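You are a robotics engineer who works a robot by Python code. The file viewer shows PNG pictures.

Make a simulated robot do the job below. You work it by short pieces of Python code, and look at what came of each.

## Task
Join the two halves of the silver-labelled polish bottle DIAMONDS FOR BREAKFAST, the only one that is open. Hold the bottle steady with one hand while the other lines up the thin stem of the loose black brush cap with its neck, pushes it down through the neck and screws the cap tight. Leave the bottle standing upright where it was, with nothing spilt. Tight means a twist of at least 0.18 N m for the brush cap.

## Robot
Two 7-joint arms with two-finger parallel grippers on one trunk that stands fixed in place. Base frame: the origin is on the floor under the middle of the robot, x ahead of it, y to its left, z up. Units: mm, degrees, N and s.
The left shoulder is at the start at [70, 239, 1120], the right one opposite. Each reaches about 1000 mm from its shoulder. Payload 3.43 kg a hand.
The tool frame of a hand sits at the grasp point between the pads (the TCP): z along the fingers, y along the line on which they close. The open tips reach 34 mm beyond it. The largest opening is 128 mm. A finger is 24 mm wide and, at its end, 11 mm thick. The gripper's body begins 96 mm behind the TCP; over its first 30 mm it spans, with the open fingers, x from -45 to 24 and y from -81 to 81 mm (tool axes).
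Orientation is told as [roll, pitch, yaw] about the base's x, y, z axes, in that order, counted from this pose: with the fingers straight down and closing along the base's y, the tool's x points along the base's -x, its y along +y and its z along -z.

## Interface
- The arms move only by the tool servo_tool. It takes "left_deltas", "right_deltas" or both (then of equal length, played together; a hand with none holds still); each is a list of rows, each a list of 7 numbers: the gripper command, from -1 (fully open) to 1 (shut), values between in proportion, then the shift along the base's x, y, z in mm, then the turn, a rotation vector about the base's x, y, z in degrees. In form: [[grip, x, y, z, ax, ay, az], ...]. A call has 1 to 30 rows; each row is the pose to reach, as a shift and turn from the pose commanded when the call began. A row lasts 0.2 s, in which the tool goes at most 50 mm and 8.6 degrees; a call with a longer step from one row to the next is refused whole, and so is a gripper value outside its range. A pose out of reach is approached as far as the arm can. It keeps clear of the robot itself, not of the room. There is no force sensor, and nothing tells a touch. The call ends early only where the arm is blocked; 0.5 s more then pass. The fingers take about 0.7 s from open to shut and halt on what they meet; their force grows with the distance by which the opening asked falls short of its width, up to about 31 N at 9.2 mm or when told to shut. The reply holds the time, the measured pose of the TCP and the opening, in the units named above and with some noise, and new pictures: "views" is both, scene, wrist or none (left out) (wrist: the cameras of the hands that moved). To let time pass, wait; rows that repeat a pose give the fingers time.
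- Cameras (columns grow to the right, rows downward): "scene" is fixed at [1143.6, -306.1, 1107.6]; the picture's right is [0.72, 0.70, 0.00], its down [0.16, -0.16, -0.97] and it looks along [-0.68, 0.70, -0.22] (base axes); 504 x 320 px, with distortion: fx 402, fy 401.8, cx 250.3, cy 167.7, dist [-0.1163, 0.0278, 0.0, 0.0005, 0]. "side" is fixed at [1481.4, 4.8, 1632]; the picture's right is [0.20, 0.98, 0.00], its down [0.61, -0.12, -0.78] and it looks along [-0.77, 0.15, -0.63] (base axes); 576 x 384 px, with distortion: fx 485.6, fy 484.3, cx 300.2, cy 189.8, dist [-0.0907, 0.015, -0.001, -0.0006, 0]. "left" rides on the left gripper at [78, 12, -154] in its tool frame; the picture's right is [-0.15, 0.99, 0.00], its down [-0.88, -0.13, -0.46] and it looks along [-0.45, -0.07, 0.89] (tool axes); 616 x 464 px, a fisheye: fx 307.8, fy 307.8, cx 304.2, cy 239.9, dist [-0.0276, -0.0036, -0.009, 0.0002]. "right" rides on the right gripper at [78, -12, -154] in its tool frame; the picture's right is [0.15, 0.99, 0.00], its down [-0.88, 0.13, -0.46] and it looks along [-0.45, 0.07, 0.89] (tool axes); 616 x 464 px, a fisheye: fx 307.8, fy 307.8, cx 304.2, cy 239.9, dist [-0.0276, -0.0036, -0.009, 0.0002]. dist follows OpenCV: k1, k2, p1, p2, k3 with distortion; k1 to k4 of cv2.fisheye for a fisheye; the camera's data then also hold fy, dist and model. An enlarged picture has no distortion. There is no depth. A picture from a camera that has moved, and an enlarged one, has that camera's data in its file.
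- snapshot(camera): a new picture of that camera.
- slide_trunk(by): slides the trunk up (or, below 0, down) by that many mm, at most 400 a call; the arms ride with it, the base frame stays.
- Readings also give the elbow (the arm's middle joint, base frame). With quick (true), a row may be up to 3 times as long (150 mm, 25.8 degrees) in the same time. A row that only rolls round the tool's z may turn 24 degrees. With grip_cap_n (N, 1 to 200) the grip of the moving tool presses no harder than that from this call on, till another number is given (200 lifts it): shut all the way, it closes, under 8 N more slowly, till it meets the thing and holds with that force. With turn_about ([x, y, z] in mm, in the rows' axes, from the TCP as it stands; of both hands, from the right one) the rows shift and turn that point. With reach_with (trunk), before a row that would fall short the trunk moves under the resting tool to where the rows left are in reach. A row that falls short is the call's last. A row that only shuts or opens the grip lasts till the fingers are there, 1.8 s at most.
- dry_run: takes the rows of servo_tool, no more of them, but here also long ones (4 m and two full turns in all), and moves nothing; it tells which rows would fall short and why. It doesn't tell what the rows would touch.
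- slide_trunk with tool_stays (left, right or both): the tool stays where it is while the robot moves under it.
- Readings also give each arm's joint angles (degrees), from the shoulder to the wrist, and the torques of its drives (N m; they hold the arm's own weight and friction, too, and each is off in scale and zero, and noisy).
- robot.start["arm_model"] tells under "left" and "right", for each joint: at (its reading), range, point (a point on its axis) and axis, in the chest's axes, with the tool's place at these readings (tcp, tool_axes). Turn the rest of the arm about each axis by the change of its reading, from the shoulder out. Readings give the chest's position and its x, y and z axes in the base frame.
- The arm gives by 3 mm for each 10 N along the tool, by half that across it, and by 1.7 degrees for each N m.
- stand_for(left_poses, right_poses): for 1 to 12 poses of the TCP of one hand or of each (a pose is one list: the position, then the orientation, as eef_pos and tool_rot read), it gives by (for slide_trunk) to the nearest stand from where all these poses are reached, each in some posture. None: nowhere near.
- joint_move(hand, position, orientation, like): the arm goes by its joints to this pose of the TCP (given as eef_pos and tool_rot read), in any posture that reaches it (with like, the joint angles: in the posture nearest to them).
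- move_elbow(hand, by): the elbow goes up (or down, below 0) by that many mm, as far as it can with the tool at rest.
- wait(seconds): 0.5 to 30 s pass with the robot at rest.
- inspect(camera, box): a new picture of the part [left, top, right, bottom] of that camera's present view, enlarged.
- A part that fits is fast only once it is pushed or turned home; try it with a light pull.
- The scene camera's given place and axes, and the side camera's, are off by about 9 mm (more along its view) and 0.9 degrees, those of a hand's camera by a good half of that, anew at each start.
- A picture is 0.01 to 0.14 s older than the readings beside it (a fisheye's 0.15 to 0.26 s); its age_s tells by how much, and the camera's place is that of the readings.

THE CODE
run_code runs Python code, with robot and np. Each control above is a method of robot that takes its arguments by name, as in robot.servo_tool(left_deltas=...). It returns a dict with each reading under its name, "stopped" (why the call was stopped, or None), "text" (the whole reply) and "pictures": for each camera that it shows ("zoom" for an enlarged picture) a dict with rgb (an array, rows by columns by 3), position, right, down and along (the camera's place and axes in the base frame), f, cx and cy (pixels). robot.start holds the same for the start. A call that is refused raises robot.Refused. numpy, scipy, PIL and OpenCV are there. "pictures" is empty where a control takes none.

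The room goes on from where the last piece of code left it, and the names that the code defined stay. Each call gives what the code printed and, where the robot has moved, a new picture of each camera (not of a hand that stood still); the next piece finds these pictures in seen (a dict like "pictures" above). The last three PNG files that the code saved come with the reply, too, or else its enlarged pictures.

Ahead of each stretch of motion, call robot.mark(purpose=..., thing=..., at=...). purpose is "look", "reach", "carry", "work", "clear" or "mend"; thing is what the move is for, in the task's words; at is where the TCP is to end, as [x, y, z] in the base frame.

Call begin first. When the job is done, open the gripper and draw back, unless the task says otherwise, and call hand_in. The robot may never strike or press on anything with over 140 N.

Request:
begin()

```text
The code runs in /workdir/runs/start0.
clock: 0.0
left_eef_pos: [418.3, 375.5, 1037.1]
left_tool_rot: [-0.1, 0.2, 0.1]
left_width: 128.0
left_joint angles: [84.7, 68.6, -53.9, 128.4, 108.8, -115.2, 63.5]
left_joint torques: [13.6, 0.35, 8.03, -2.21, 0.18, -0.08, -0.1]
left_elbow: [252.7, 630.7, 1123.9]
right_eef_pos: [720.5, -63.7, 976.2]
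right_tool_rot: [-0.1, 0.1, 0.1]
right_width: 128.2
right_joint angles: [94.4, 14.1, -82.1, 67.3, -89.6, 99.8, -126.5]
right_joint torques: [24.25, -2.23, 10.22, 0.37, 0.19, 0.21, 0.09]
right_elbow: [488.3, -310.3, 1156.2]
trunk travel left (down, up): [-600.0, 340.0]
chest position: [4.4, 0.7, 1119.7]
chest axes: [[1.0, 0.0004, -0.0041], [-0.0004, 1.0, -0.0014], [0.0041, 0.0014, 1.0]]
at 0 s; pictures: scene, right, left, side
```

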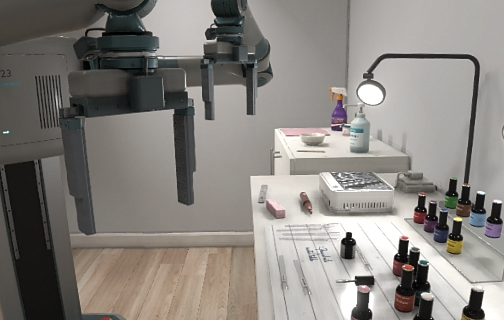

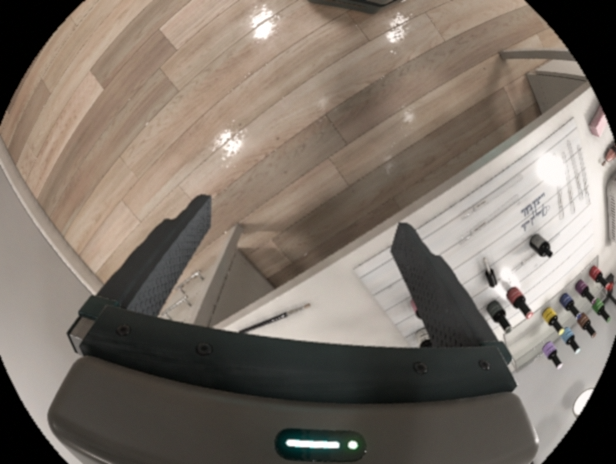

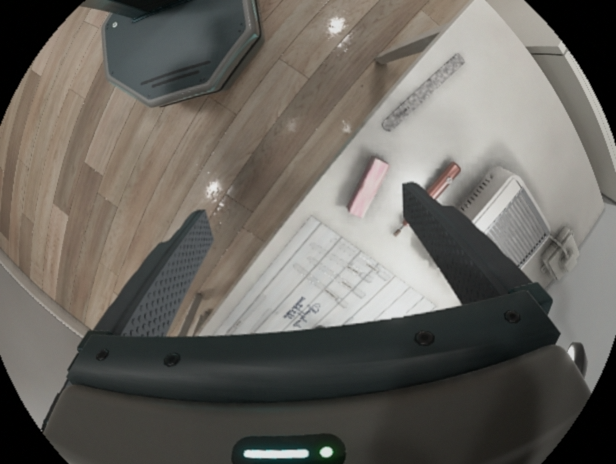

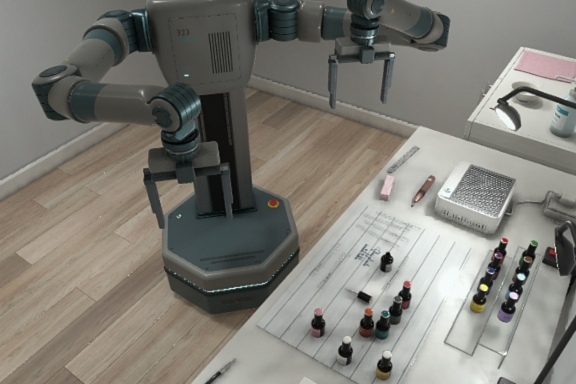

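```python
import numpy as np, cv2, json
from PIL import Image
print(robot.start.keys())
for k,v in robot.start['pictures'].items():
    print(k,{a:(b if a!='rgb' else b.shape) for a,b in v.items()})
print(robot.start['arm_model'])
Z={}
r=robot.inspect(camera='scene',box=[320,220,410,310]);Z['sc']=r['pictures']['zoom']
print(r['text'])
r=robot.inspect(camera='side',box=[335,235,425,325]);Z['si']=r['pictures']['zoom']
r=robot.inspect(camera='right',box=[470,215,570,315]);Z['ri']=r['pictures']['zoom']
for k,v in Z.items():
    print(k,{a:(b if a!='rgb' else b.shape) for a,b in v.items()})
```

```text
dict_keys(['stopped', 'text', 'clock', 'left_eef_pos', 'left_tool_rot', 'left_width', 'left_joint angles', 'left_joint torques', 'left_elbow', 'right_eef_pos', 'right_tool_rot', 'right_width', 'right_joint angles', 'right_joint torques', 'right_elbow', 'trunk travel left (down, up)', 'chest position', 'chest axes', 'pictures', 'arm_model'])
scene {'position': array([1143.6, -306.1, 1107.6]), 'right': array([0.717 , 0.6971, 0.    ]), 'down': array([ 0.1564, -0.1609, -0.9745]), 'along': array([-0.6793,  0.6987, -0.2244]), 'f': 402.0, 'cx': 250.3, 'cy': 167.7, 'fy': 401.8, 'dist': array([-0.1163,  0.0278,  0.    ,  0.0005,  0.    ]), 'model': 'radial', 'age_s': 0.135, 'rgb': (320, 504, 3)}
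right {'position': array([ 642.5,  -74.2, 1129.1]), 'right': array([-0.1456,  0.9894, -0.0015]), 'down': array([0.8816, 0.1305, 0.4535]), 'along': array([ 0.4488,  0.0647, -0.8913]), 'f': 307.8, 'cx': 304.2, 'cy': 239.9, 'fy': 307.8, 'dist': array([-0.0276, -0.0036, -0.009 ,  0.0002]), 'model': 'fisheye', 'age_s': 0.218, 'rgb': (464, 616, 3)}
left {'position': array([ 342.3,  386.4, 1190.5]), 'right': array([ 1.461e-01,  9.893e-01, -6.000e-04]), 'down': array([ 0.8808, -0.1298,  0.4553]), 'along': array([ 0.4503, -0.067 , -0.8904]), 'f': 307.8, 'cx': 304.2, 'cy': 239.9, 'fy': 307.8, 'dist': array([-0.0276, -0.0036, -0.009 ,  0.0002]), 'model': 'fisheye', 'age_s': 0.167, 'rgb': (464, 616, 3)}
side {'position': array([1481.4,    4.8, 1632. ]), 'right': array([0.1966, 0.9805, 0.    ]), 'down': array([ 0.6133, -0.123 , -0.7803]), 'along': array([-0.765 ,  0.1534, -0.6255]), 'f': 485.6, 'cx': 300.2, 'cy': 189.8, 'fy': 484.3, 'dist': array([-0.0907,  0.015 , -0.001 , -0.0006,  0.    ]), 'model': 'radial', 'age_s': 0.121, 'rgb': (384, 576, 3)}
{'left': {'at': [84.68, 68.57, -53.92, 128.43, 108.81, -115.16, 63.47], 'range': [[-66.0, 170.0], [-23.0, 147.0], [-147.0, 147.0], [2.0, 144.0], [-164.0, 164.0], [-115.0, 115.0], [-172.0, 172.0]], 'point': [[65.4, 161.7, 0.9], [65.4, 237.8, 1.0], [112.2, 357.5, -3.0], [247.5, 627.0, 4.7], [316.3, 557.5, 60.3], [408.2, 371.9, 157.9], [408.6, 372.0, 102.9]], 'axis': [[0.0, -1.0, -0.0014], [0.0885, -0.0014, 0.9961], [-0.3639, -0.9309, 0.031], [0.4745, -0.2139, -0.8539], [-0.4016, 0.8105, -0.4263], [-0.8944, -0.4471, -0.0075], [-0.0073, -0.0021, 1.0]], 'slides': [False, False, False, False, False, False, False], 'tcp': [409.9, 372.4, -78.1], 'tool_axes': [[-1.0, -0.0006, -0.0073], [-0.0006, 1.0, 0.0021], [0.0073, 0.0021, -1.0]]}, 'right': {'at':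 [94.39, 14.09, -82.05, 67.31, -89.65, 99.83, -126.5], 'range': [[-66.0, 170.0], [-23.0, 147.0], [-147.0, 147.0], [2.0, 144.0], [-164.0, 164.0], [-115.0, 115.0], [-172.0, 172.0]], 'point': [[65.4, -164.9, 0.4], [65.4, -241.1, 0.3], [189.6, -272.4, 10.3], [487.0, -314.0, 38.8], [576.2, -248.2, 58.1], [710.0, -66.9, 98.5], [710.4, -66.7, 43.5]], 'axis': [[0.0, -1.0, -0.0014], [0.0806, 0.0014, -0.9967], [0.9668, -0.2435, 0.0778], [-0.1134, -0.1355, 0.9843], [0.5844, 0.7921, 0.1764], [-0.8042, 0.5944, -0.0045], [0.0071, 0.002, -1.0]], 'slides': [False, False, False, False, False, False, False], 'tcp': [711.6, -66.4, -137.5], 'tool_axes': [[-1.0, -0.0005, -0.0071], [-0.0005, 1.0, 0.002], [0.0071, 0.002, -1.0]]}}
3.38 times; it has an f, cx and cy of its own
sc {'position': array([1143.6, -306.1, 1107.6]), 'right': array([0.717 , 0.6971, 0.    ]), 'down': array([ 0.1564, -0.1609, -0.9745]), 'along': array([-0.6793,  0.6987, -0.2244]), 'f': 1357.2, 'cx': -144.8, 'cy': -177.9, 'age_s': 0.135, 'rgb': (319, 504, 3)}
si {'position': array([1481.4,    4.8, 1632. ]), 'right': array([0.1966, 0.9805, 0.    ]), 'down': array([ 0.6133, -0.123 , -0.7803]), 'along': array([-0.765 ,  0.1534, -0.6255]), 'f': 2022.6, 'cx': -48.5, 'cy': -189.1, 'age_s': 0.121, 'rgb': (384, 576, 3)}
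ri {'position': array([ 642.5,  -74.2, 1129.1]), 'right': array([-0.1456,  0.9894, -0.0015]), 'down': array([0.8816, 0.1305, 0.4535]), 'along': array([ 0.4488,  0.0647, -0.8913]), 'f': 910.7, 'cx': -551.9, 'cy': 195.5, 'age_s': 0.218, 'rgb': (616, 616, 3)}
at 0 s; pictures: 002_zoom.png, 003_zoom.png, 004_zoom.png
```

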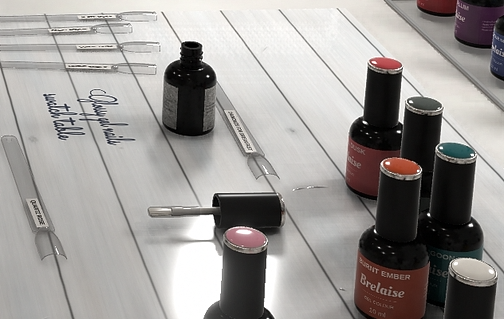

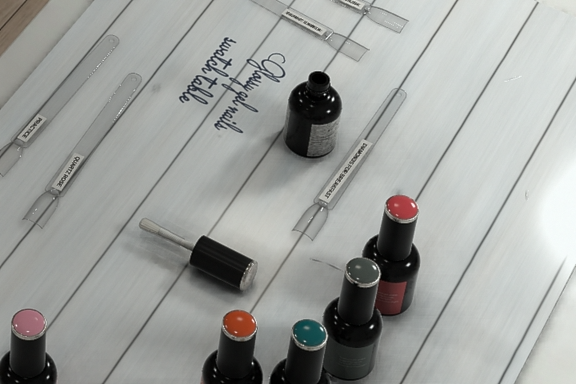

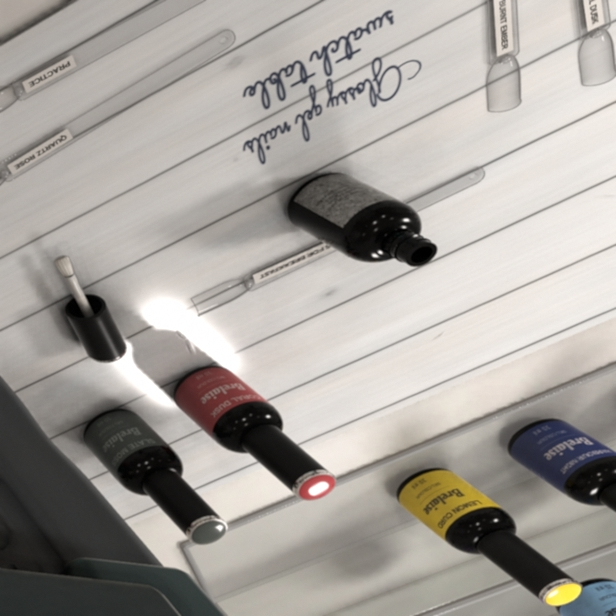

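```python
from scipy.spatial.transform import Rotation as Rot
def ray(p,u,v):
    if 'dist' in p and p.get('dist') is not None:
        K=np.array([[p['f'],0,p['cx']],[0,p.get('fy',p['f']),p['cy']],[0,0,1.]])
        pt=np.array([[[u,v]]],float)
        if p['model']=='fisheye': x,y=cv2.fisheye.undistortPoints(pt,K,np.array(p['dist'],float).reshape(4,1))[0,0]
        else: x,y=cv2.undistortPoints(pt,K,np.array(p['dist'],float))[0,0]
    else:
        x=(u-p['cx'])/p['f'];y=(v-p['cy'])/p['f']
    d=x*np.array(p['right'])+y*np.array(p['down'])+np.array(p['along'])
    return np.array(p['position'],float),d/np.linalg.norm(d)
def proj(p,X):
    d=np.array(X,float)-p['position']
    c=np.array([d@p['right'],d@p['down'],d@p['along']])
    if 'dist' in p and p.get('dist') is not None:
        K=np.array([[p['f'],0,p['cx']],[0,p.get('fy',p['f']),p['cy']],[0,0,1.]])
        if p['model']=='fisheye': return cv2.fisheye.projectPoints(c.reshape(1,1,3),np.zeros(3),np.zeros(3),K,np.array(p['dist'],float).reshape(4,1))[0][0,0]
        return cv2.projectPoints(c.reshape(1,1,3),np.zeros(3),np.zeros(3),K,np.array(p['dist'],float))[0][0,0]
    return np.array([p['f']*c[0]/c[2]+p['cx'],p['f']*c[1]/c[2]+p['cy']])
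def tri(rays):
    A=np.zeros((3,3));b=np.zeros(3)
    for o,d in rays:
        M=np.eye(3)-np.outer(d,d);A+=M;b+=M@o
    X=np.linalg.solve(A,b)
    return X,[round(float(np.linalg.norm(np.cross(X-o,d))),1) for o,d in rays]
def onz(r,z):
    o,d=r;return o+d*(z-o[2])/d[2]
np.set_printoptions(precision=2,suppress=True,linewidth=150)
pts={'mouth':[(191,45),(319,78),(422,253)],
'tip':[(148,212),(141,222),(62,257)],
'captop':[(285,210),(249,275),(110,352)],
'redtop':[(385,63),(402,206),(317,487)],
'greytop':[(423,104),(363,270),(208,531)],
}
for k,v in pts.items():
    rs=[ray(Z[c],*uv) for c,uv in zip(['sc','si','ri'],v)]
    print(k,tri(rs),tri(rs[:2])[0],tri(rs[1:])[0],tri([rs[0],rs[2]])[0])
def zoom(cam,box,name=None):
    r=robot.inspect(camera=cam,box=[int(round(b)) for b in box]);p=r['pictures']['zoom']
    return p
a=zoom('scene',[325,222,375,270]);b=zoom('scene',[330,262,385,297]);c=zoom('side',[340,245,410,310])
```

```text
mouth (array([768.42, 351.19, 812.53]), [6.1, 12.9, 7.8]) [760.76 359.86 809.28] [766.62 348.26 817.51] [773.25 349.13 807.64]
tip (array([811.79, 240.51, 769.84]), [7.7, 12.0, 5.4]) [804.93 247.8  764.57] [809.17 237.77 777.06] [816.75 240.37 763.75]
captop (array([859.54, 286.76, 771.24]), [9.0, 12.7, 5.2]) [855.81 292.13 769.03] [855.33 283.46 777.92] [865.25 289.07 763.66]
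redtop (array([877.97, 353.9 , 832.68]), [6.3, 12.4, 7.5]) [873.21 361.12 831.11] [874.9 351.4 836.6] [882.98 352.46 827.8 ]
greytop (array([910.9 , 320.97, 831.53]), [6.5, 12.2, 7.0]) [906.6  327.91 829.71] [907.47 318.66 835.58] [916.06 319.61 826.7 ]
at 0 s; pictures: 005_zoom.png, 006_zoom.png, 007_zoom.png
```

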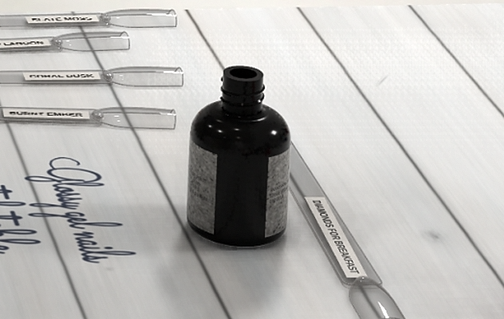

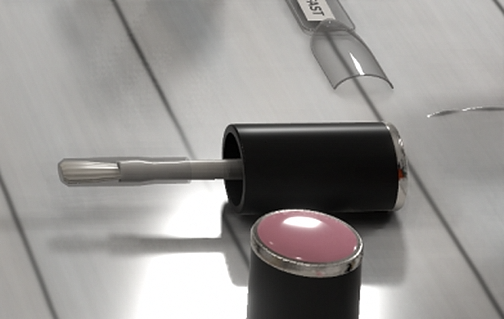

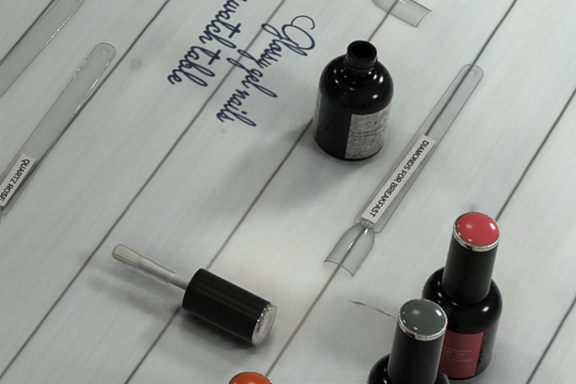

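```python
S0=robot.start
def RT(rpy):
    R0=np.diag([-1.,1,-1])
    return Rot.from_euler('xyz',rpy,degrees=True).as_matrix()@R0
def rpy_of(R):
    return Rot.from_matrix(R@np.diag([-1.,1,-1])).as_euler('xyz',degrees=True)
P0=S0['pictures']
for n,uv in dict(edge1=(415,127),edge2=(190,384),pink1=(384,200),pink2=(391,180),file1=(388,172),file2=(416,149),drill1=(412,207),drill2=(433,179),dust1=(436,216),dust2=(490,236),pinkb=(318,335),white=(345,362),yel=(384,377),orange=(367,335),teal=(382,338),lemon=(478,311)).items():
    print(n,onz(ray(P0['side'],*uv),760))
Z['scR']=zoom('scene',[30,20,230,245]);Z['scL']=zoom('scene',[180,0,290,130]);Z['siR']=zoom('side',[120,80,260,240])
```

```text
edge1 [152.31 675.55 760.  ]
edge2 [ 965.12 -109.48  760.  ]
pink1 [506.19 440.16 760.  ]
pink2 [422.24 490.91 760.  ]
file1 [382.66 495.5  760.  ]
file2 [281.53 626.84 760.  ]
drill1 [550.47 506.56 760.  ]
drill2 [442.28 616.12 760.  ]
dust1 [598.99 557.01 760.  ]
dust2 [701.2  664.85 760.  ]
pinkb [902.39 159.13 760.  ]
white [975.99 197.92 760.  ]
yel [1024.08  264.08  760.  ]
orange [923.32 260.22 760.  ]
teal [936.99 288.87 760.  ]
lemon [915.67 520.83 760.  ]
at 0 s; pictures: 008_zoom.png, 009_zoom.png, 010_zoom.png
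```

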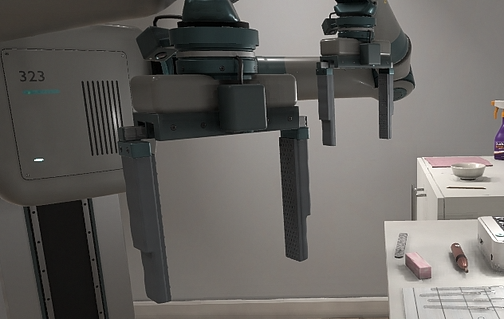

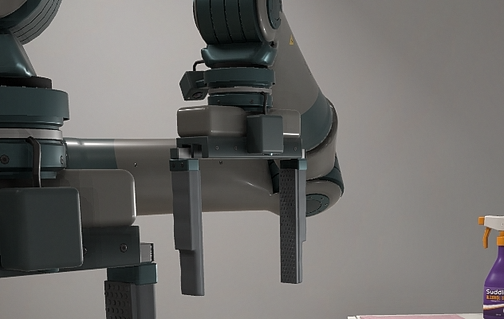

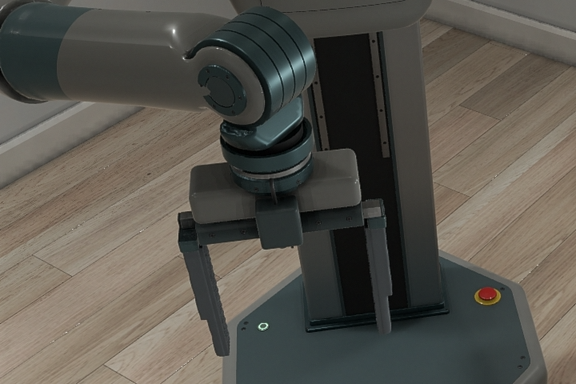

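```python
def tool2base(S,h,p):
    return np.array(S[h+'_eef_pos'])+RT(S[h+'_tool_rot'])@np.array(p,float)
def draw(p,pts,col=(255,0,0),img=None,r=2):
    im=p['rgb'].copy() if img is None else img
    for X in pts:
        u,v=proj(p,X)
        if abs(u)<5000 and abs(v)<5000: cv2.circle(im,(int(round(u*16)),int(round(v*16))),int(r*16),col,-1,cv2.LINE_AA,4)
    return im
def around(cam,X,half,base=None):
    p=(base or P0)[cam];u,v=proj(p,X);H,W=p['rgb'].shape[:2]
    return zoom(cam,[max(0,u-half),max(0,v-half),min(W,u+half),min(H,v+half)])
def grid(ims,cols,name):
    h=max(i.shape[0] for i in ims);w=max(i.shape[1] for i in ims);rows=-(-len(ims)//cols)
    G=np.zeros((h*rows,w*cols,3),np.uint8)
    for k,i in enumerate(ims): G[(k//cols)*h:(k//cols)*h+i.shape[0],(k%cols)*w:(k%cols)*w+i.shape[1]]=i
    Image.fromarray(G).save(name)
def gam(im,g=0.6): return (255*(im/255.)**g).astype(np.uint8)
FT={}
for cam in ['scene','side']:
    ims=[]
    for h in ['right','left']:
        for s in [-1,1]:
            p=around(cam,tool2base(S0,h,[0,s*69,20]),26 if cam=='scene' else 32);FT[cam,h,s]=p
            pts=[tool2base(S0,h,[x,s*y,34]) for x in (-12,12) for y in (64,75)]
            ims.append(draw(p,pts,img=gam(p['rgb'])))
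            print(cam,h,s,p['f'],[proj(p,X).round(1).tolist() for X in pts])
    grid(ims,2,cam+'_f.png')
```

```text
scene right -1 2375.1 [[315.8, 239.2], [257.6, 255.3], [258.9, 206.4], [201.8, 221.4]]
scene right 1 2448.5 [[270.4, 236.4], [310.6, 225.3], [204.4, 212.9], [244.3, 202.4]]
scene left -1 2436.0 [[281.6, 197.9], [259.9, 200.1], [241.3, 192.9], [219.6, 195.1]]
scene left 1 2448.5 [[267.1, 198.1], [285.1, 196.3], [226.5, 193.9], [244.4, 192.1]]
side right -1 2863.8 [[309.9, 239.8], [277.0, 244.2], [311.0, 192.6], [278.8, 196.9]]
side right 1 2887.1 [[282.7, 245.2], [314.4, 240.9], [277.1, 199.4], [308.2, 195.3]]
side left -1 2879.3 [[303.7, 230.9], [279.0, 233.4], [289.7, 203.6], [265.3, 206.1]]
side left 1 2859.9 [[280.9, 233.3], [304.5, 230.9], [263.2, 207.1], [286.5, 204.7]]
at 0 s; pictures: scene_f.png, side_f.png
```

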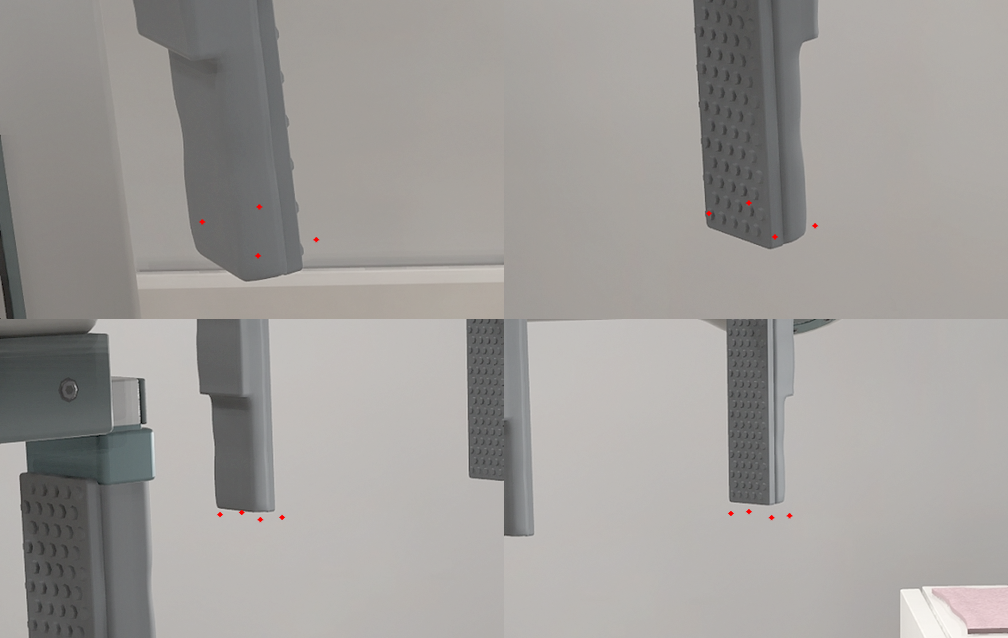

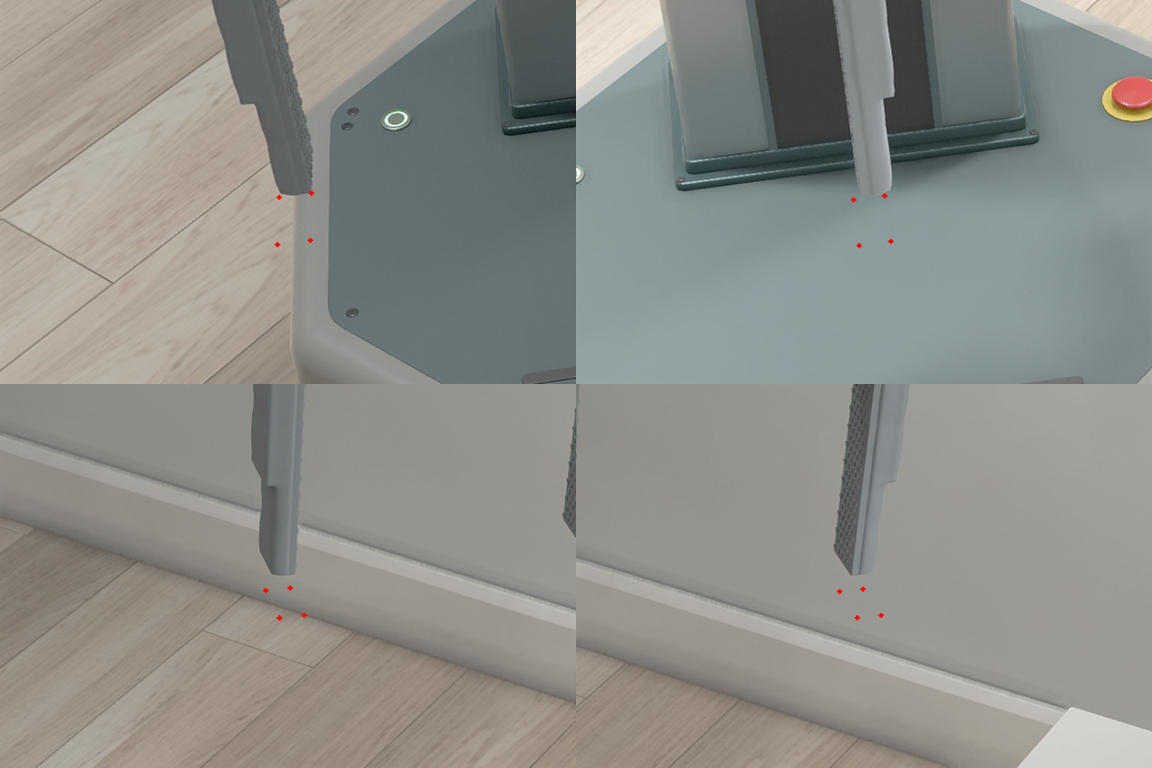

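```python
ims=[]
for h in ['right','left']:
    for s in [-1,1]:
        p=around(h,tool2base(S0,h,[0,s*66,30]),40);FT[h,h,s]=p
        pts=[tool2base(S0,h,[x,s*y,34]) for x in (-12,12) for y in (64,75)]
        ims.append(draw(p,pts,img=gam(p['rgb'])))
        print(h,s,p['f'],[proj(p,X).round(1).tolist() for X in pts])
grid(ims,2,'hand_f.png')
A={}
for cam,half in [('scene',42),('side',48),('left',60),('right',50)]:
    A[cam]=around(cam,[520,460,770],half)
grid([A[c]['rgb'] for c in A],2,'featA.png')
B={}
for cam,half in [('scene',42),('side',48),('left',60),('right',50)]:
    B[cam]=around(cam,[660,340,760],half)
grid([B[c]['rgb'] for c in B],2,'featB.png')
```

```text
right -1 2012.8 [[364.1, 417.6], [253.7, 403.1], [363.7, 189.8], [247.0, 173.7]]
right 1 2082.7 [[223.3, 399.2], [327.9, 412.9], [291.3, 182.3], [401.3, 197.5]]
left -1 2076.5 [[391.8, 400.2], [287.4, 414.3], [322.5, 182.8], [212.7, 198.5]]
left 1 2004.1 [[251.1, 420.1], [361.2, 405.1], [250.6, 191.6], [367.0, 174.9]]
at 0 s; pictures: hand_f.png, featA.png, featB.png
```

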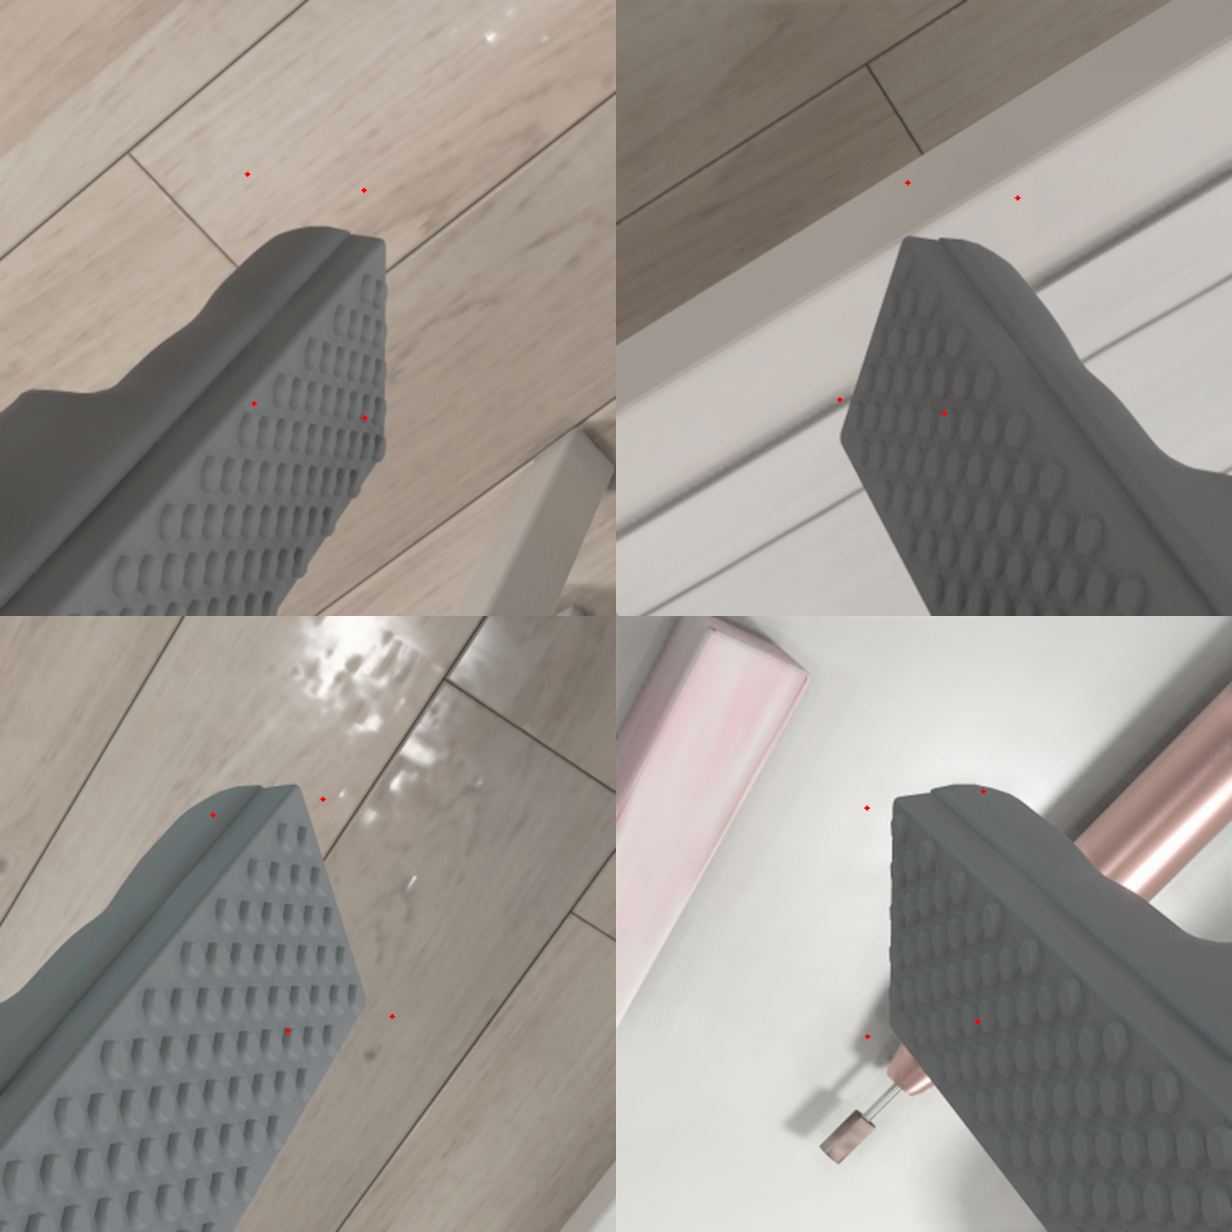

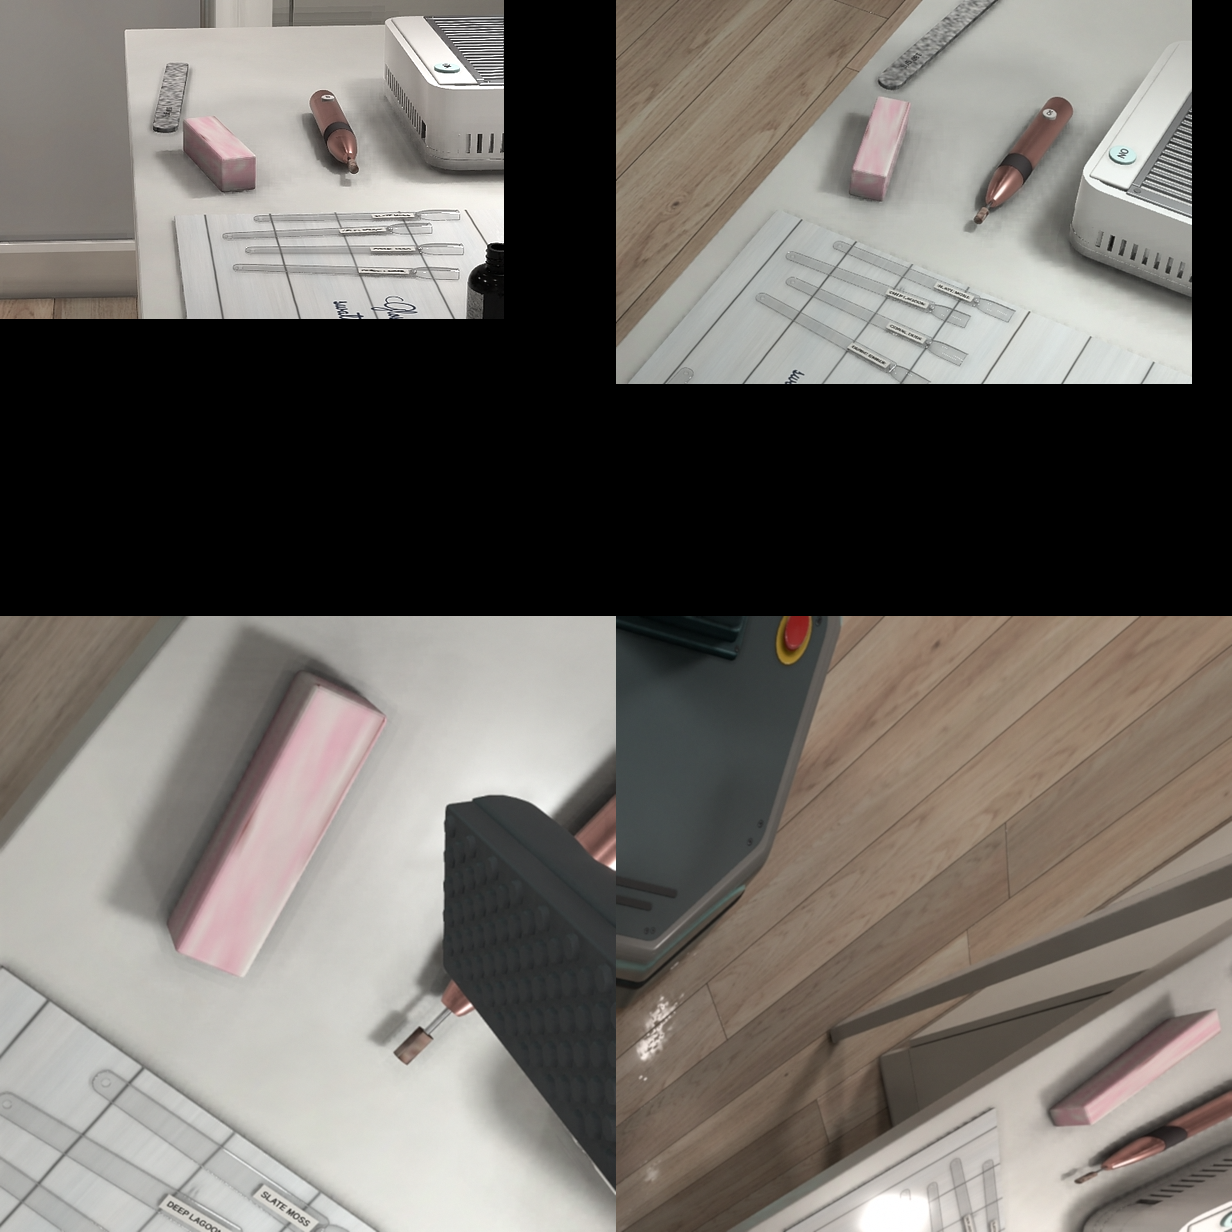

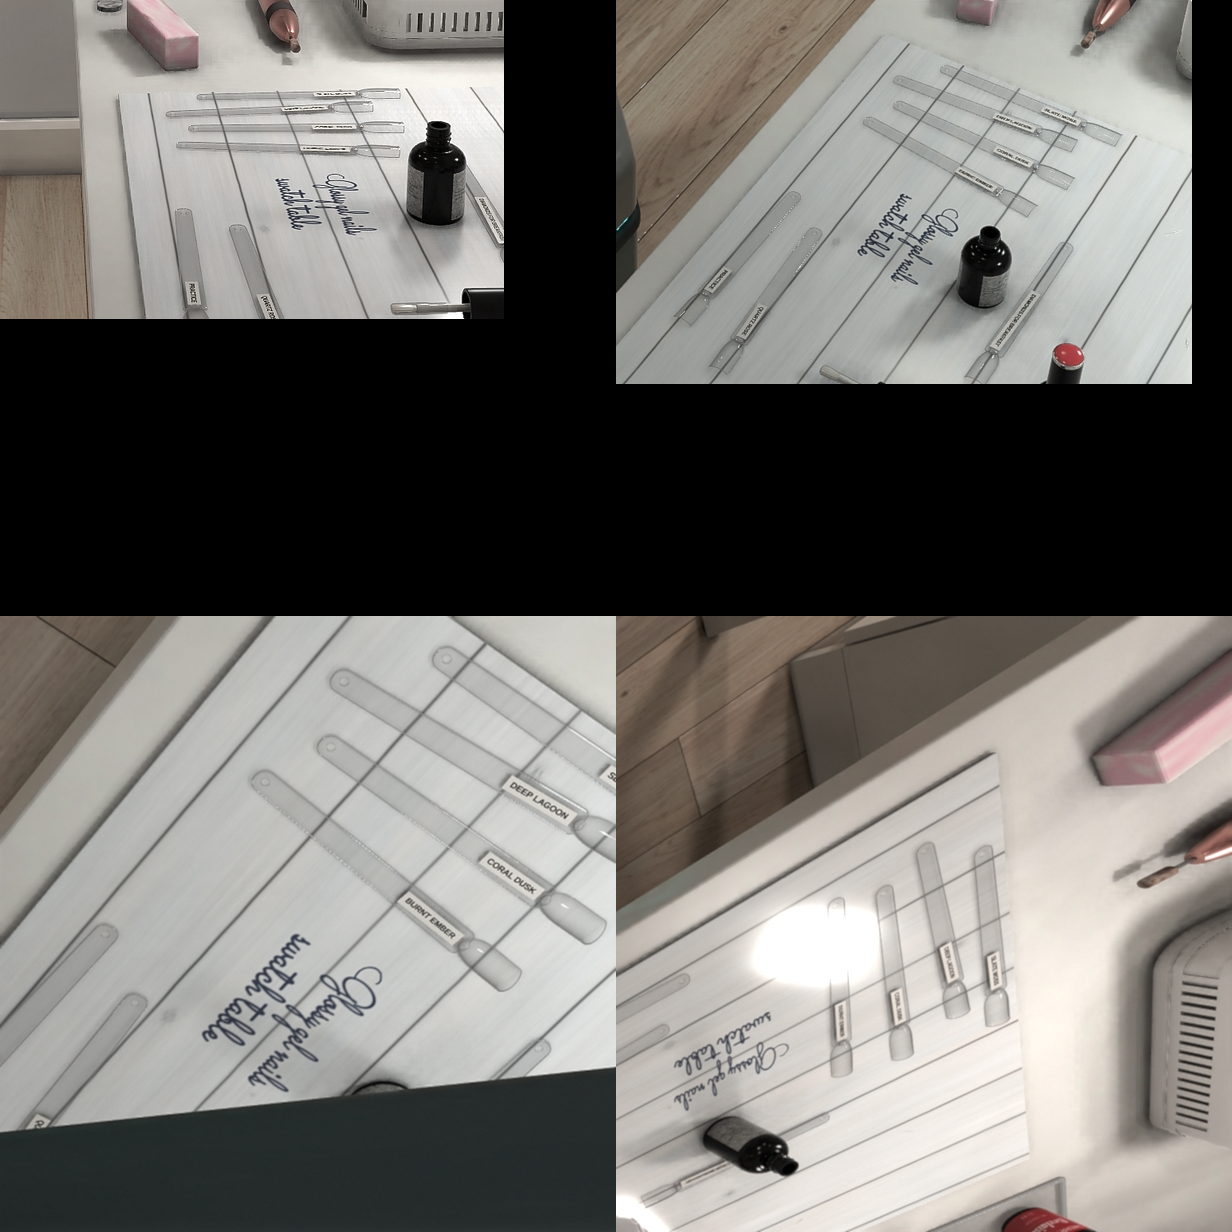

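```python
from scipy.optimize import least_squares
CAMS=['scene','side','left','right']
def strip(p): return {k:v for k,v in p.items() if k!='rgb'}
def corr(p,c):
    M=np.array([p['right'],p['down'],p['along']],float).T
    U,_,Vt=np.linalg.svd(M);M=U@Vt
    M2=M@Rot.from_rotvec(np.radians(c[3:6])).as_matrix()
    q=dict(p);q['position']=np.array(p['position'],float)+M@c[:3];q['right'],q['down'],q['along']=M2.T
    return q
OBS=[] # (cam,pic,name,uv,sigma_px)
TOB=[] # (cam,pic,S,hand,(sx,sy),uv,sigma)
def ob(cam,p,name,uv,s=1.5,off=(0,0)): OBS.append((cam,strip(p),name,np.array(uv,float)-off,s))
def tob(cam,p,S,h,sx,sy,uv,s=2.5,off=(0,0)): TOB.append((cam,strip(p),{k:v for k,v in S.items() if k!='pictures'},h,(sx,sy),np.array(uv,float)-off,s))
for k,v in pts0.items() if 'pts0' in globals() else {'mouth':[(191,45),(319,78),(422,253)],'tip':[(148,212),(141,222),(62,257)],'redtop':[(385,63),(402,206),(317,487)],'greytop':[(423,104),(363,270),(208,531)]}.items():
    for cam,z,uv in zip(['scene','side','right'],['sc','si','ri'],v): ob(cam,Z[z],k,uv,2)
OFF={'scene':(0,0),'side':(616,0),'left':(0,616),'right':(616,616)}
def many(D,name,s=1.5,**kw):
    for cam,uv in kw.items(): ob(cam,D[cam],name,uv,s,OFF[cam])
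many(A,'m_corner',scene=(174,214),side=(776,210),left=(3,967),right=(995,1108))
many(B,'m_corner',scene=(118,93),side=(882,35),right=(994,753))
many(A,'pinkA',scene=(222,161),side=(852,171),left=(181,951),right=(1088,1098),s=2.5)
many(A,'pinkB',scene=(255,156),side=(886,177),left=(244,976),right=(1092,1121),s=2.5)
many(A,'burr',scene=(353,168),side=(981,216),left=(413,1046),right=(1087,1176),s=2)
many(B,'l_burnt',scene=(325,149),side=(979,180),left=(430,918),right=(841,1020))
many(B,'l_coral',scene=(334,128),side=(1015,157),left=(511,877),right=(898,1006))
many(B,'l_deep',scene=(305,109),side=(1013,124),left=(539,801),right=(949,962))
many(B,'l_slate',scene=(335,94),side=(1061,115),right=(994,971))
many(B,'m_spot',scene=(264,229),side=(837,241),left=(167,1016),s=2)
many(B,'mouth',scene=(438,125),side=(990,232),right=(789,1167))
tob('scene',FT['scene','right',-1],S0,'right',-1,-1,(303,269),4)
tob('scene',FT['scene','right',1],S0,'right',-1,1,(268,249),4)
tob('scene',FT['scene','right',1],S0,'right',1,1,(203,226),4)
tob('scene',FT['scene','left',-1],S0,'left',-1,-1,(274,192))
tob('scene',FT['scene','left',1],S0,'left',-1,1,(266,186))
tob('scene',FT['scene','left',1],S0,'left',1,1,(225,183))
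tob('side',FT['side','right',-1],S0,'right',-1,-1,(312,191))
tob('side',FT['side','right',1],S0,'right',-1,1,(284,195))
tob('side',FT['side','left',-1],S0,'left',-1,-1,(296,189))
tob('side',FT['side','left',1],S0,'left',-1,1,(276,191))
tob('side',FT['side','left',1],S0,'left',1,1,(258,167))
tob('right',FT['right','right',-1],S0,'right',1,-1,(385,240),3)
tob('right',FT['right','right',-1],S0,'right',-1,-1,(382,458),4)
tob('right',FT['right','right',1],S0,'right',1,1,(905-616,236),3)
tob('right',FT['right','right',1],S0,'right',-1,1,(840-616,439),3)
tob('left',FT['left','left',-1],S0,'left',1,-1,(298,784-616),3)
tob('left',FT['left','left',-1],S0,'left',-1,-1,(367,1002-616),3)
tob('left',FT['left','left',1],S0,'left',1,1,(894-616,798-616),3)
tob('left',FT['left','left',1],S0,'left',-1,1,(890-616,1022-616),3)
PLANAR={'m_corner':0,'m_spot':0,'l_burnt':1.5,'l_coral':1.5,'l_deep':1.5,'l_slate':1.5}
def solve(verbose=True):
    global CAL,PT,ZT,FG
    names=sorted({o[2] for o in OBS})
    X0=[tri([ray(o[1],*o[3]) for o in OBS if o[2]==n])[0] for n in names]
    x0=np.r_[np.zeros(24),11,0,34,760,np.ravel(X0)]
    def res(x,det=False):
        C={c:x[6*i:6*i+6] for i,c in enumerate(CAMS)};hw,dy,tz,zt=x[24:28];P=dict(zip(names,x[28:].reshape(-1,3)))
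        r=[];d=[]
        for c in CAMS:
            sg=[4.5,4.5,7,.52,.52,.52] if c in('scene','side') else [2.7,2.7,4,.3,.3,.3]
            r+=list(C[c]/sg)
        r+=[(hw-11.3)/0.7,dy/0.6,(tz-34)/0.5]
        for cam,p,n,uv,s in OBS:
            e=proj(corr(p,C[cam]),P[n])-uv;r+=list(e/s);d.append((cam,n,e))
        for cam,p,S,h,(sx,sy),uv,s in TOB:
            X=tool2base(S,h,[sx*hw,sy*(S[h+'_width']/2+dy),tz])
            e=proj(corr(p,C[cam]),X)-uv;r+=list(e/s);d.append((cam,(h,sx,sy),e))
        for n,dz in PLANAR.items():
            if n in P: r.append((P[n][2]-zt-dz)/0.6)
        return d if det else np.array(r)
    s=least_squares(res,x0,loss='soft_l1',f_scale=2)
    x=s.x;CAL={c:x[6*i:6*i+6] for i,c in enumerate(CAMS)};PT=dict(zip(names,x[28:].reshape(-1,3)));ZT=x[27];FG=x[24:27]
    cov=np.linalg.inv(s.jac.T@s.jac);sd=np.sqrt(np.diag(cov))
    if verbose:
        print('cost',s.cost,'n',len(s.fun),'finger',FG,'zt',ZT,sd[27])
        for c in CAMS: print(c,CAL[c])
        for i,n in enumerate(names): print(n,PT[n],sd[28+3*i:31+3*i])
        for d in res(x,True):
            if np.abs(d[2]).max()>3: print('  big',d)
solve()
def cp(cam,p): return corr(p,CAL[cam])
```

```text
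cost 28.772769310877894 n 175 finger [11.63  0.62 33.97] zt 750.6791153283839 1.0693312700392705
scene [ 2.63 -7.44  3.87 -0.64 -0.16  0.72]
side [-3.86 10.98 -4.51 -0.33  0.25  0.16]
left [-0.84  0.35  5.3  -0.14  0.27 -0.44]
right [-1.64 -3.32 -5.4   0.24  0.19 -0.12]
burr [570.72 503.86 758.45] [0.99 1.22 1.33]
greytop [912.89 325.31 822.23] [1.07 1.31 1.43]
l_burnt [678.46 385.66 752.11] [0.95 1.1  1.11]
l_coral [664.13 415.96 752.24] [0.94 1.1  1.11]
l_deep [633.57 427.72 752.17] [0.92 1.08 1.1 ]
l_slate [633.95 460.52 752.4 ] [1.07 1.35 1.17]
m_corner [527.6  371.06 750.38] [0.89 0.91 1.05]
m_spot [711.34 282.68 750.76] [1.21 1.18 1.15]
mouth [767.72 356.94 801.79] [0.83 1.09 1.17]
pinkA [519.61 427.7  772.23] [1.06 1.1  1.43]
pinkB [531.51 447.16 771.7 ] [1.01 1.12 1.35]
redtop [879.31 358.93 822.95] [1.03 1.35 1.42]
tip [812.17 244.68 759.11] [1.04 1.14 1.38]
  big ('right', 'pinkA', array([-1.84,  6.74]))
at 0 s; pictures: none, as the robot has not moved
```

```python
def circ(C,ax,r,n=48):
    ax=np.array(ax,float);ax/=np.linalg.norm(ax);e=np.cross(ax,[0.3,0.1,1] if abs(ax[2])<.9 else [1,0,0]);e/=np.linalg.norm(e);f=np.cross(ax,e)
    t=np.linspace(0,2*np.pi,n,endpoint=False);return np.array(C)+r*(np.outer(np.cos(t),e)+np.outer(np.sin(t),f))
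def up(p,k=2):
    q=dict(p);q['rgb']=cv2.resize(p['rgb'],None,fx=k,fy=k,interpolation=cv2.INTER_CUBIC);q['f']=p['f']*k;q['cx']=(p['cx']+.5)*k-.5;q['cy']=(p['cy']+.5)*k-.5;return q
def look(cam,X,half,base=None):
    p=cp(cam,(base or P0)[cam]);u,v=proj(p,X);H,W=p['rgb'].shape[:2]
    return zoom(cam,[max(0,u-half),max(0,v-half),min(W,u+half),min(H,v+half)])
def crop(p,X,w,h=None):
    h=h or w
    u,v=proj(p,X);x0=int(max(0,min(u-w/2,p['rgb'].shape[1]-w)));y0=int(max(0,min(v-h/2,p['rgb'].shape[0]-h)))
    q=dict(p);q['rgb']=p['rgb'][y0:y0+h,x0:x0+w].copy();q['cx']=p['cx']-x0;q['cy']=p['cy']-y0;return q
M=PT['mouth']
VB={};VC={}
for cam in ['scene','side','right']:
    VB[cam]=look(cam,M-[0,0,25],20);VC[cam]=look(cam,[838,268,760],24)
VBu={c:up(crop(cp(c,VB[c]),M-[0,0,25],260 if c!='right' else 320),2) for c in VB}
VCu={c:up(crop(cp(c,VC[c]),[838,268,760],300 if c!='right' else 320),2) for c in VC}
grid([gam(VBu[c]['rgb']) for c in VBu],3,'b.png');grid([gam(VCu[c]['rgb']) for c in VCu],3,'c.png')
for c in VBu: print(c,VBu[c]['f'],VBu[c]['f']/((M-VBu[c]['position'])@VBu[c]['along']),VCu[c]['f']/((np.array([838,268,760])-VCu[c]['position'])@VCu[c]['along']))
```

```text
scene 6209.4 7.916858962190721 7.394736940724841
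side 9151.8 8.130901127880284 6.994862331700615
right 4235.8 11.07400052731899 10.325855260321422
at 0 s; pictures: b.png, c.png
```

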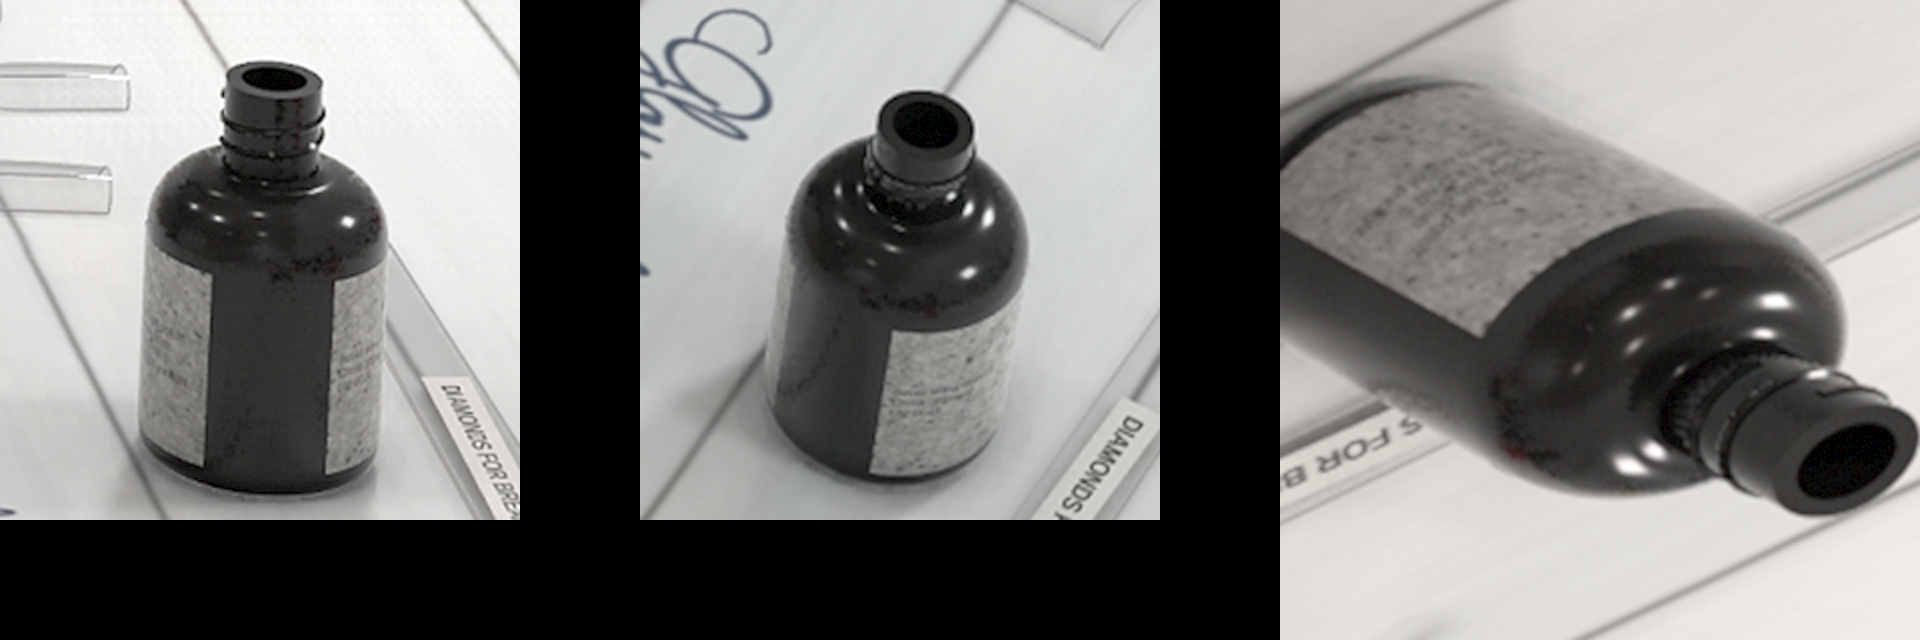

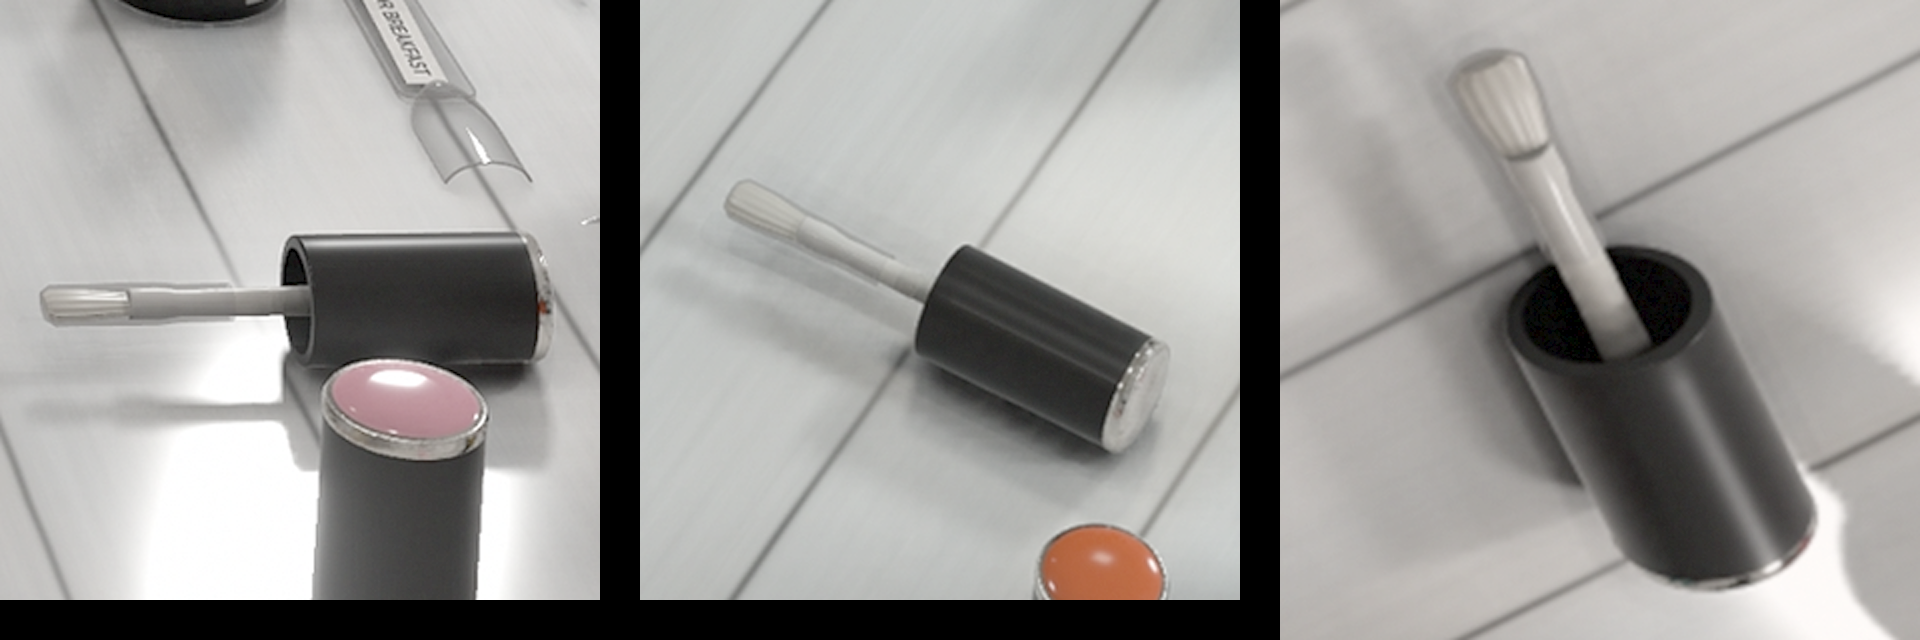

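```python
for n,v in {'open':[(298,300),(303,300),(330,310)],'top':[(536,297),(497,397),None],'tip':[(43,304),(96,197),(208,72)]}.items():
    print(n,tri([ray(VCu[c],*uv) for c,uv in zip(VCu,v) if uv]))
print('mouth',tri([ray(VBu[c],*uv) for c,uv in zip(VBu,[(274,79),(286,124),(570,460)])]))
# arm model
AM=robot.start['arm_model']
def fk(h,q,full=False):
    m=AM[h];T=np.eye(4);pts=[]
    for i in range(7):
        a=np.array(m['axis'][i]);a=a/np.linalg.norm(a);p=np.array(m['point'][i])
        pts.append(T[:3,:3]@p+T[:3,3])
        R=Rot.from_rotvec(a*np.radians(q[i]-m['at'][i])).as_matrix()
        Ti=np.eye(4);Ti[:3,:3]=R;Ti[:3,3]=p-R@p;T=T@Ti
    P=T[:3,:3]@np.array(m['tcp'])+T[:3,3];R=T[:3,:3]@np.array(m['tool_axes']).T
    return (P,R,np.array(pts)) if full else (P,R)
CH=np.array(S0['chest position']);CA=np.array(S0['chest axes']).T
for h in ['left','right']:
    P,R,pts_=fk(h,AM[h]['at'],True);print(h,CH+CA@P,CH+CA@pts_[3],S0[h+'_eef_pos'])
    best=[]
    for q4 in [2,10,20,30,40]:
        q=list(AM[h]['at']);q[3]=q4;P,R,pp=fk(h,q,True);best.append(np.linalg.norm(pp[5]-pp[1]).round(1))
    print(best)
# obstacles
Pc={c:cp(c,P0[c]) for c in CAMS}
for n,uv in dict(pink=((363,290),(319,311)),white=((427,297),(347,340)),yel=((477,289),(387,354)),orange=((408,268),(369,312)),teal=((424,263),(384,313)),lamp=((371,92),(508,114))).items():
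    print(n,tri([ray(Pc['scene'],*uv[0]),ray(Pc['side'],*uv[1])]))
for n,uv in dict(edge1=(415,127),edge2=(190,384),dust1=(436,216),dust2=(490,236),lemon=(478,311)).items(): print(n,onz(ray(Pc['side'],*uv),750))
zoom('scene',[330,30,504,240]);zoom('side',[400,60,576,260])
```

```text
open (array([837.03, 268.64, 759.47]), [0.1, 0.2, 0.1])
top (array([860.44, 289.87, 760.56]), [0.3, 0.3])
tip (array([813.03, 244.4 , 759.79]), [0.5, 0.4, 0.3])
mouth (array([768.2 , 356.87, 801.95]), [0.0, 0.1, 0.1])
left [ 413.83  373.15 1039.4 ] [ 251.67  627.81 1122.51] [418.3, 375.5, 1037.1]
[np.float64(766.1), np.float64(767.9), np.float64(764.9), np.float64(756.3), np.float64(741.9)]
right [715.46 -65.61 979.38] [ 491.68 -313.05 1156.94] [720.5, -63.7, 976.2]
[np.float64(765.9), np.float64(767.7), np.float64(764.8), np.float64(756.2), np.float64(741.8)]
pink (array([907.71, 158.52, 818.7 ]), [0.8, 0.8])
white (array([984.9 , 195.38, 819.83]), [0.4, 0.4])
yel (array([1031.22,  260.44,  820.15]), [0.1, 0.1])
orange (array([931.22, 256.58, 820.77]), [0.2, 0.2])
teal (array([944.06, 284.08, 824.01]), [1.3, 1.3])
lamp (array([ 631.44,  674.53, 1059.89]), [2.0, 2.0])
edge1 [176.1 672.9 750. ]
edge2 [ 978.24 -113.41  750.  ]
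dust1 [617.52 554.33 750.  ]
dust2 [719.67 661.91 750.  ]
lemon [932.38 517.71 750.  ]
at 0 s; pictures: 037_zoom.png, 038_zoom.png
```

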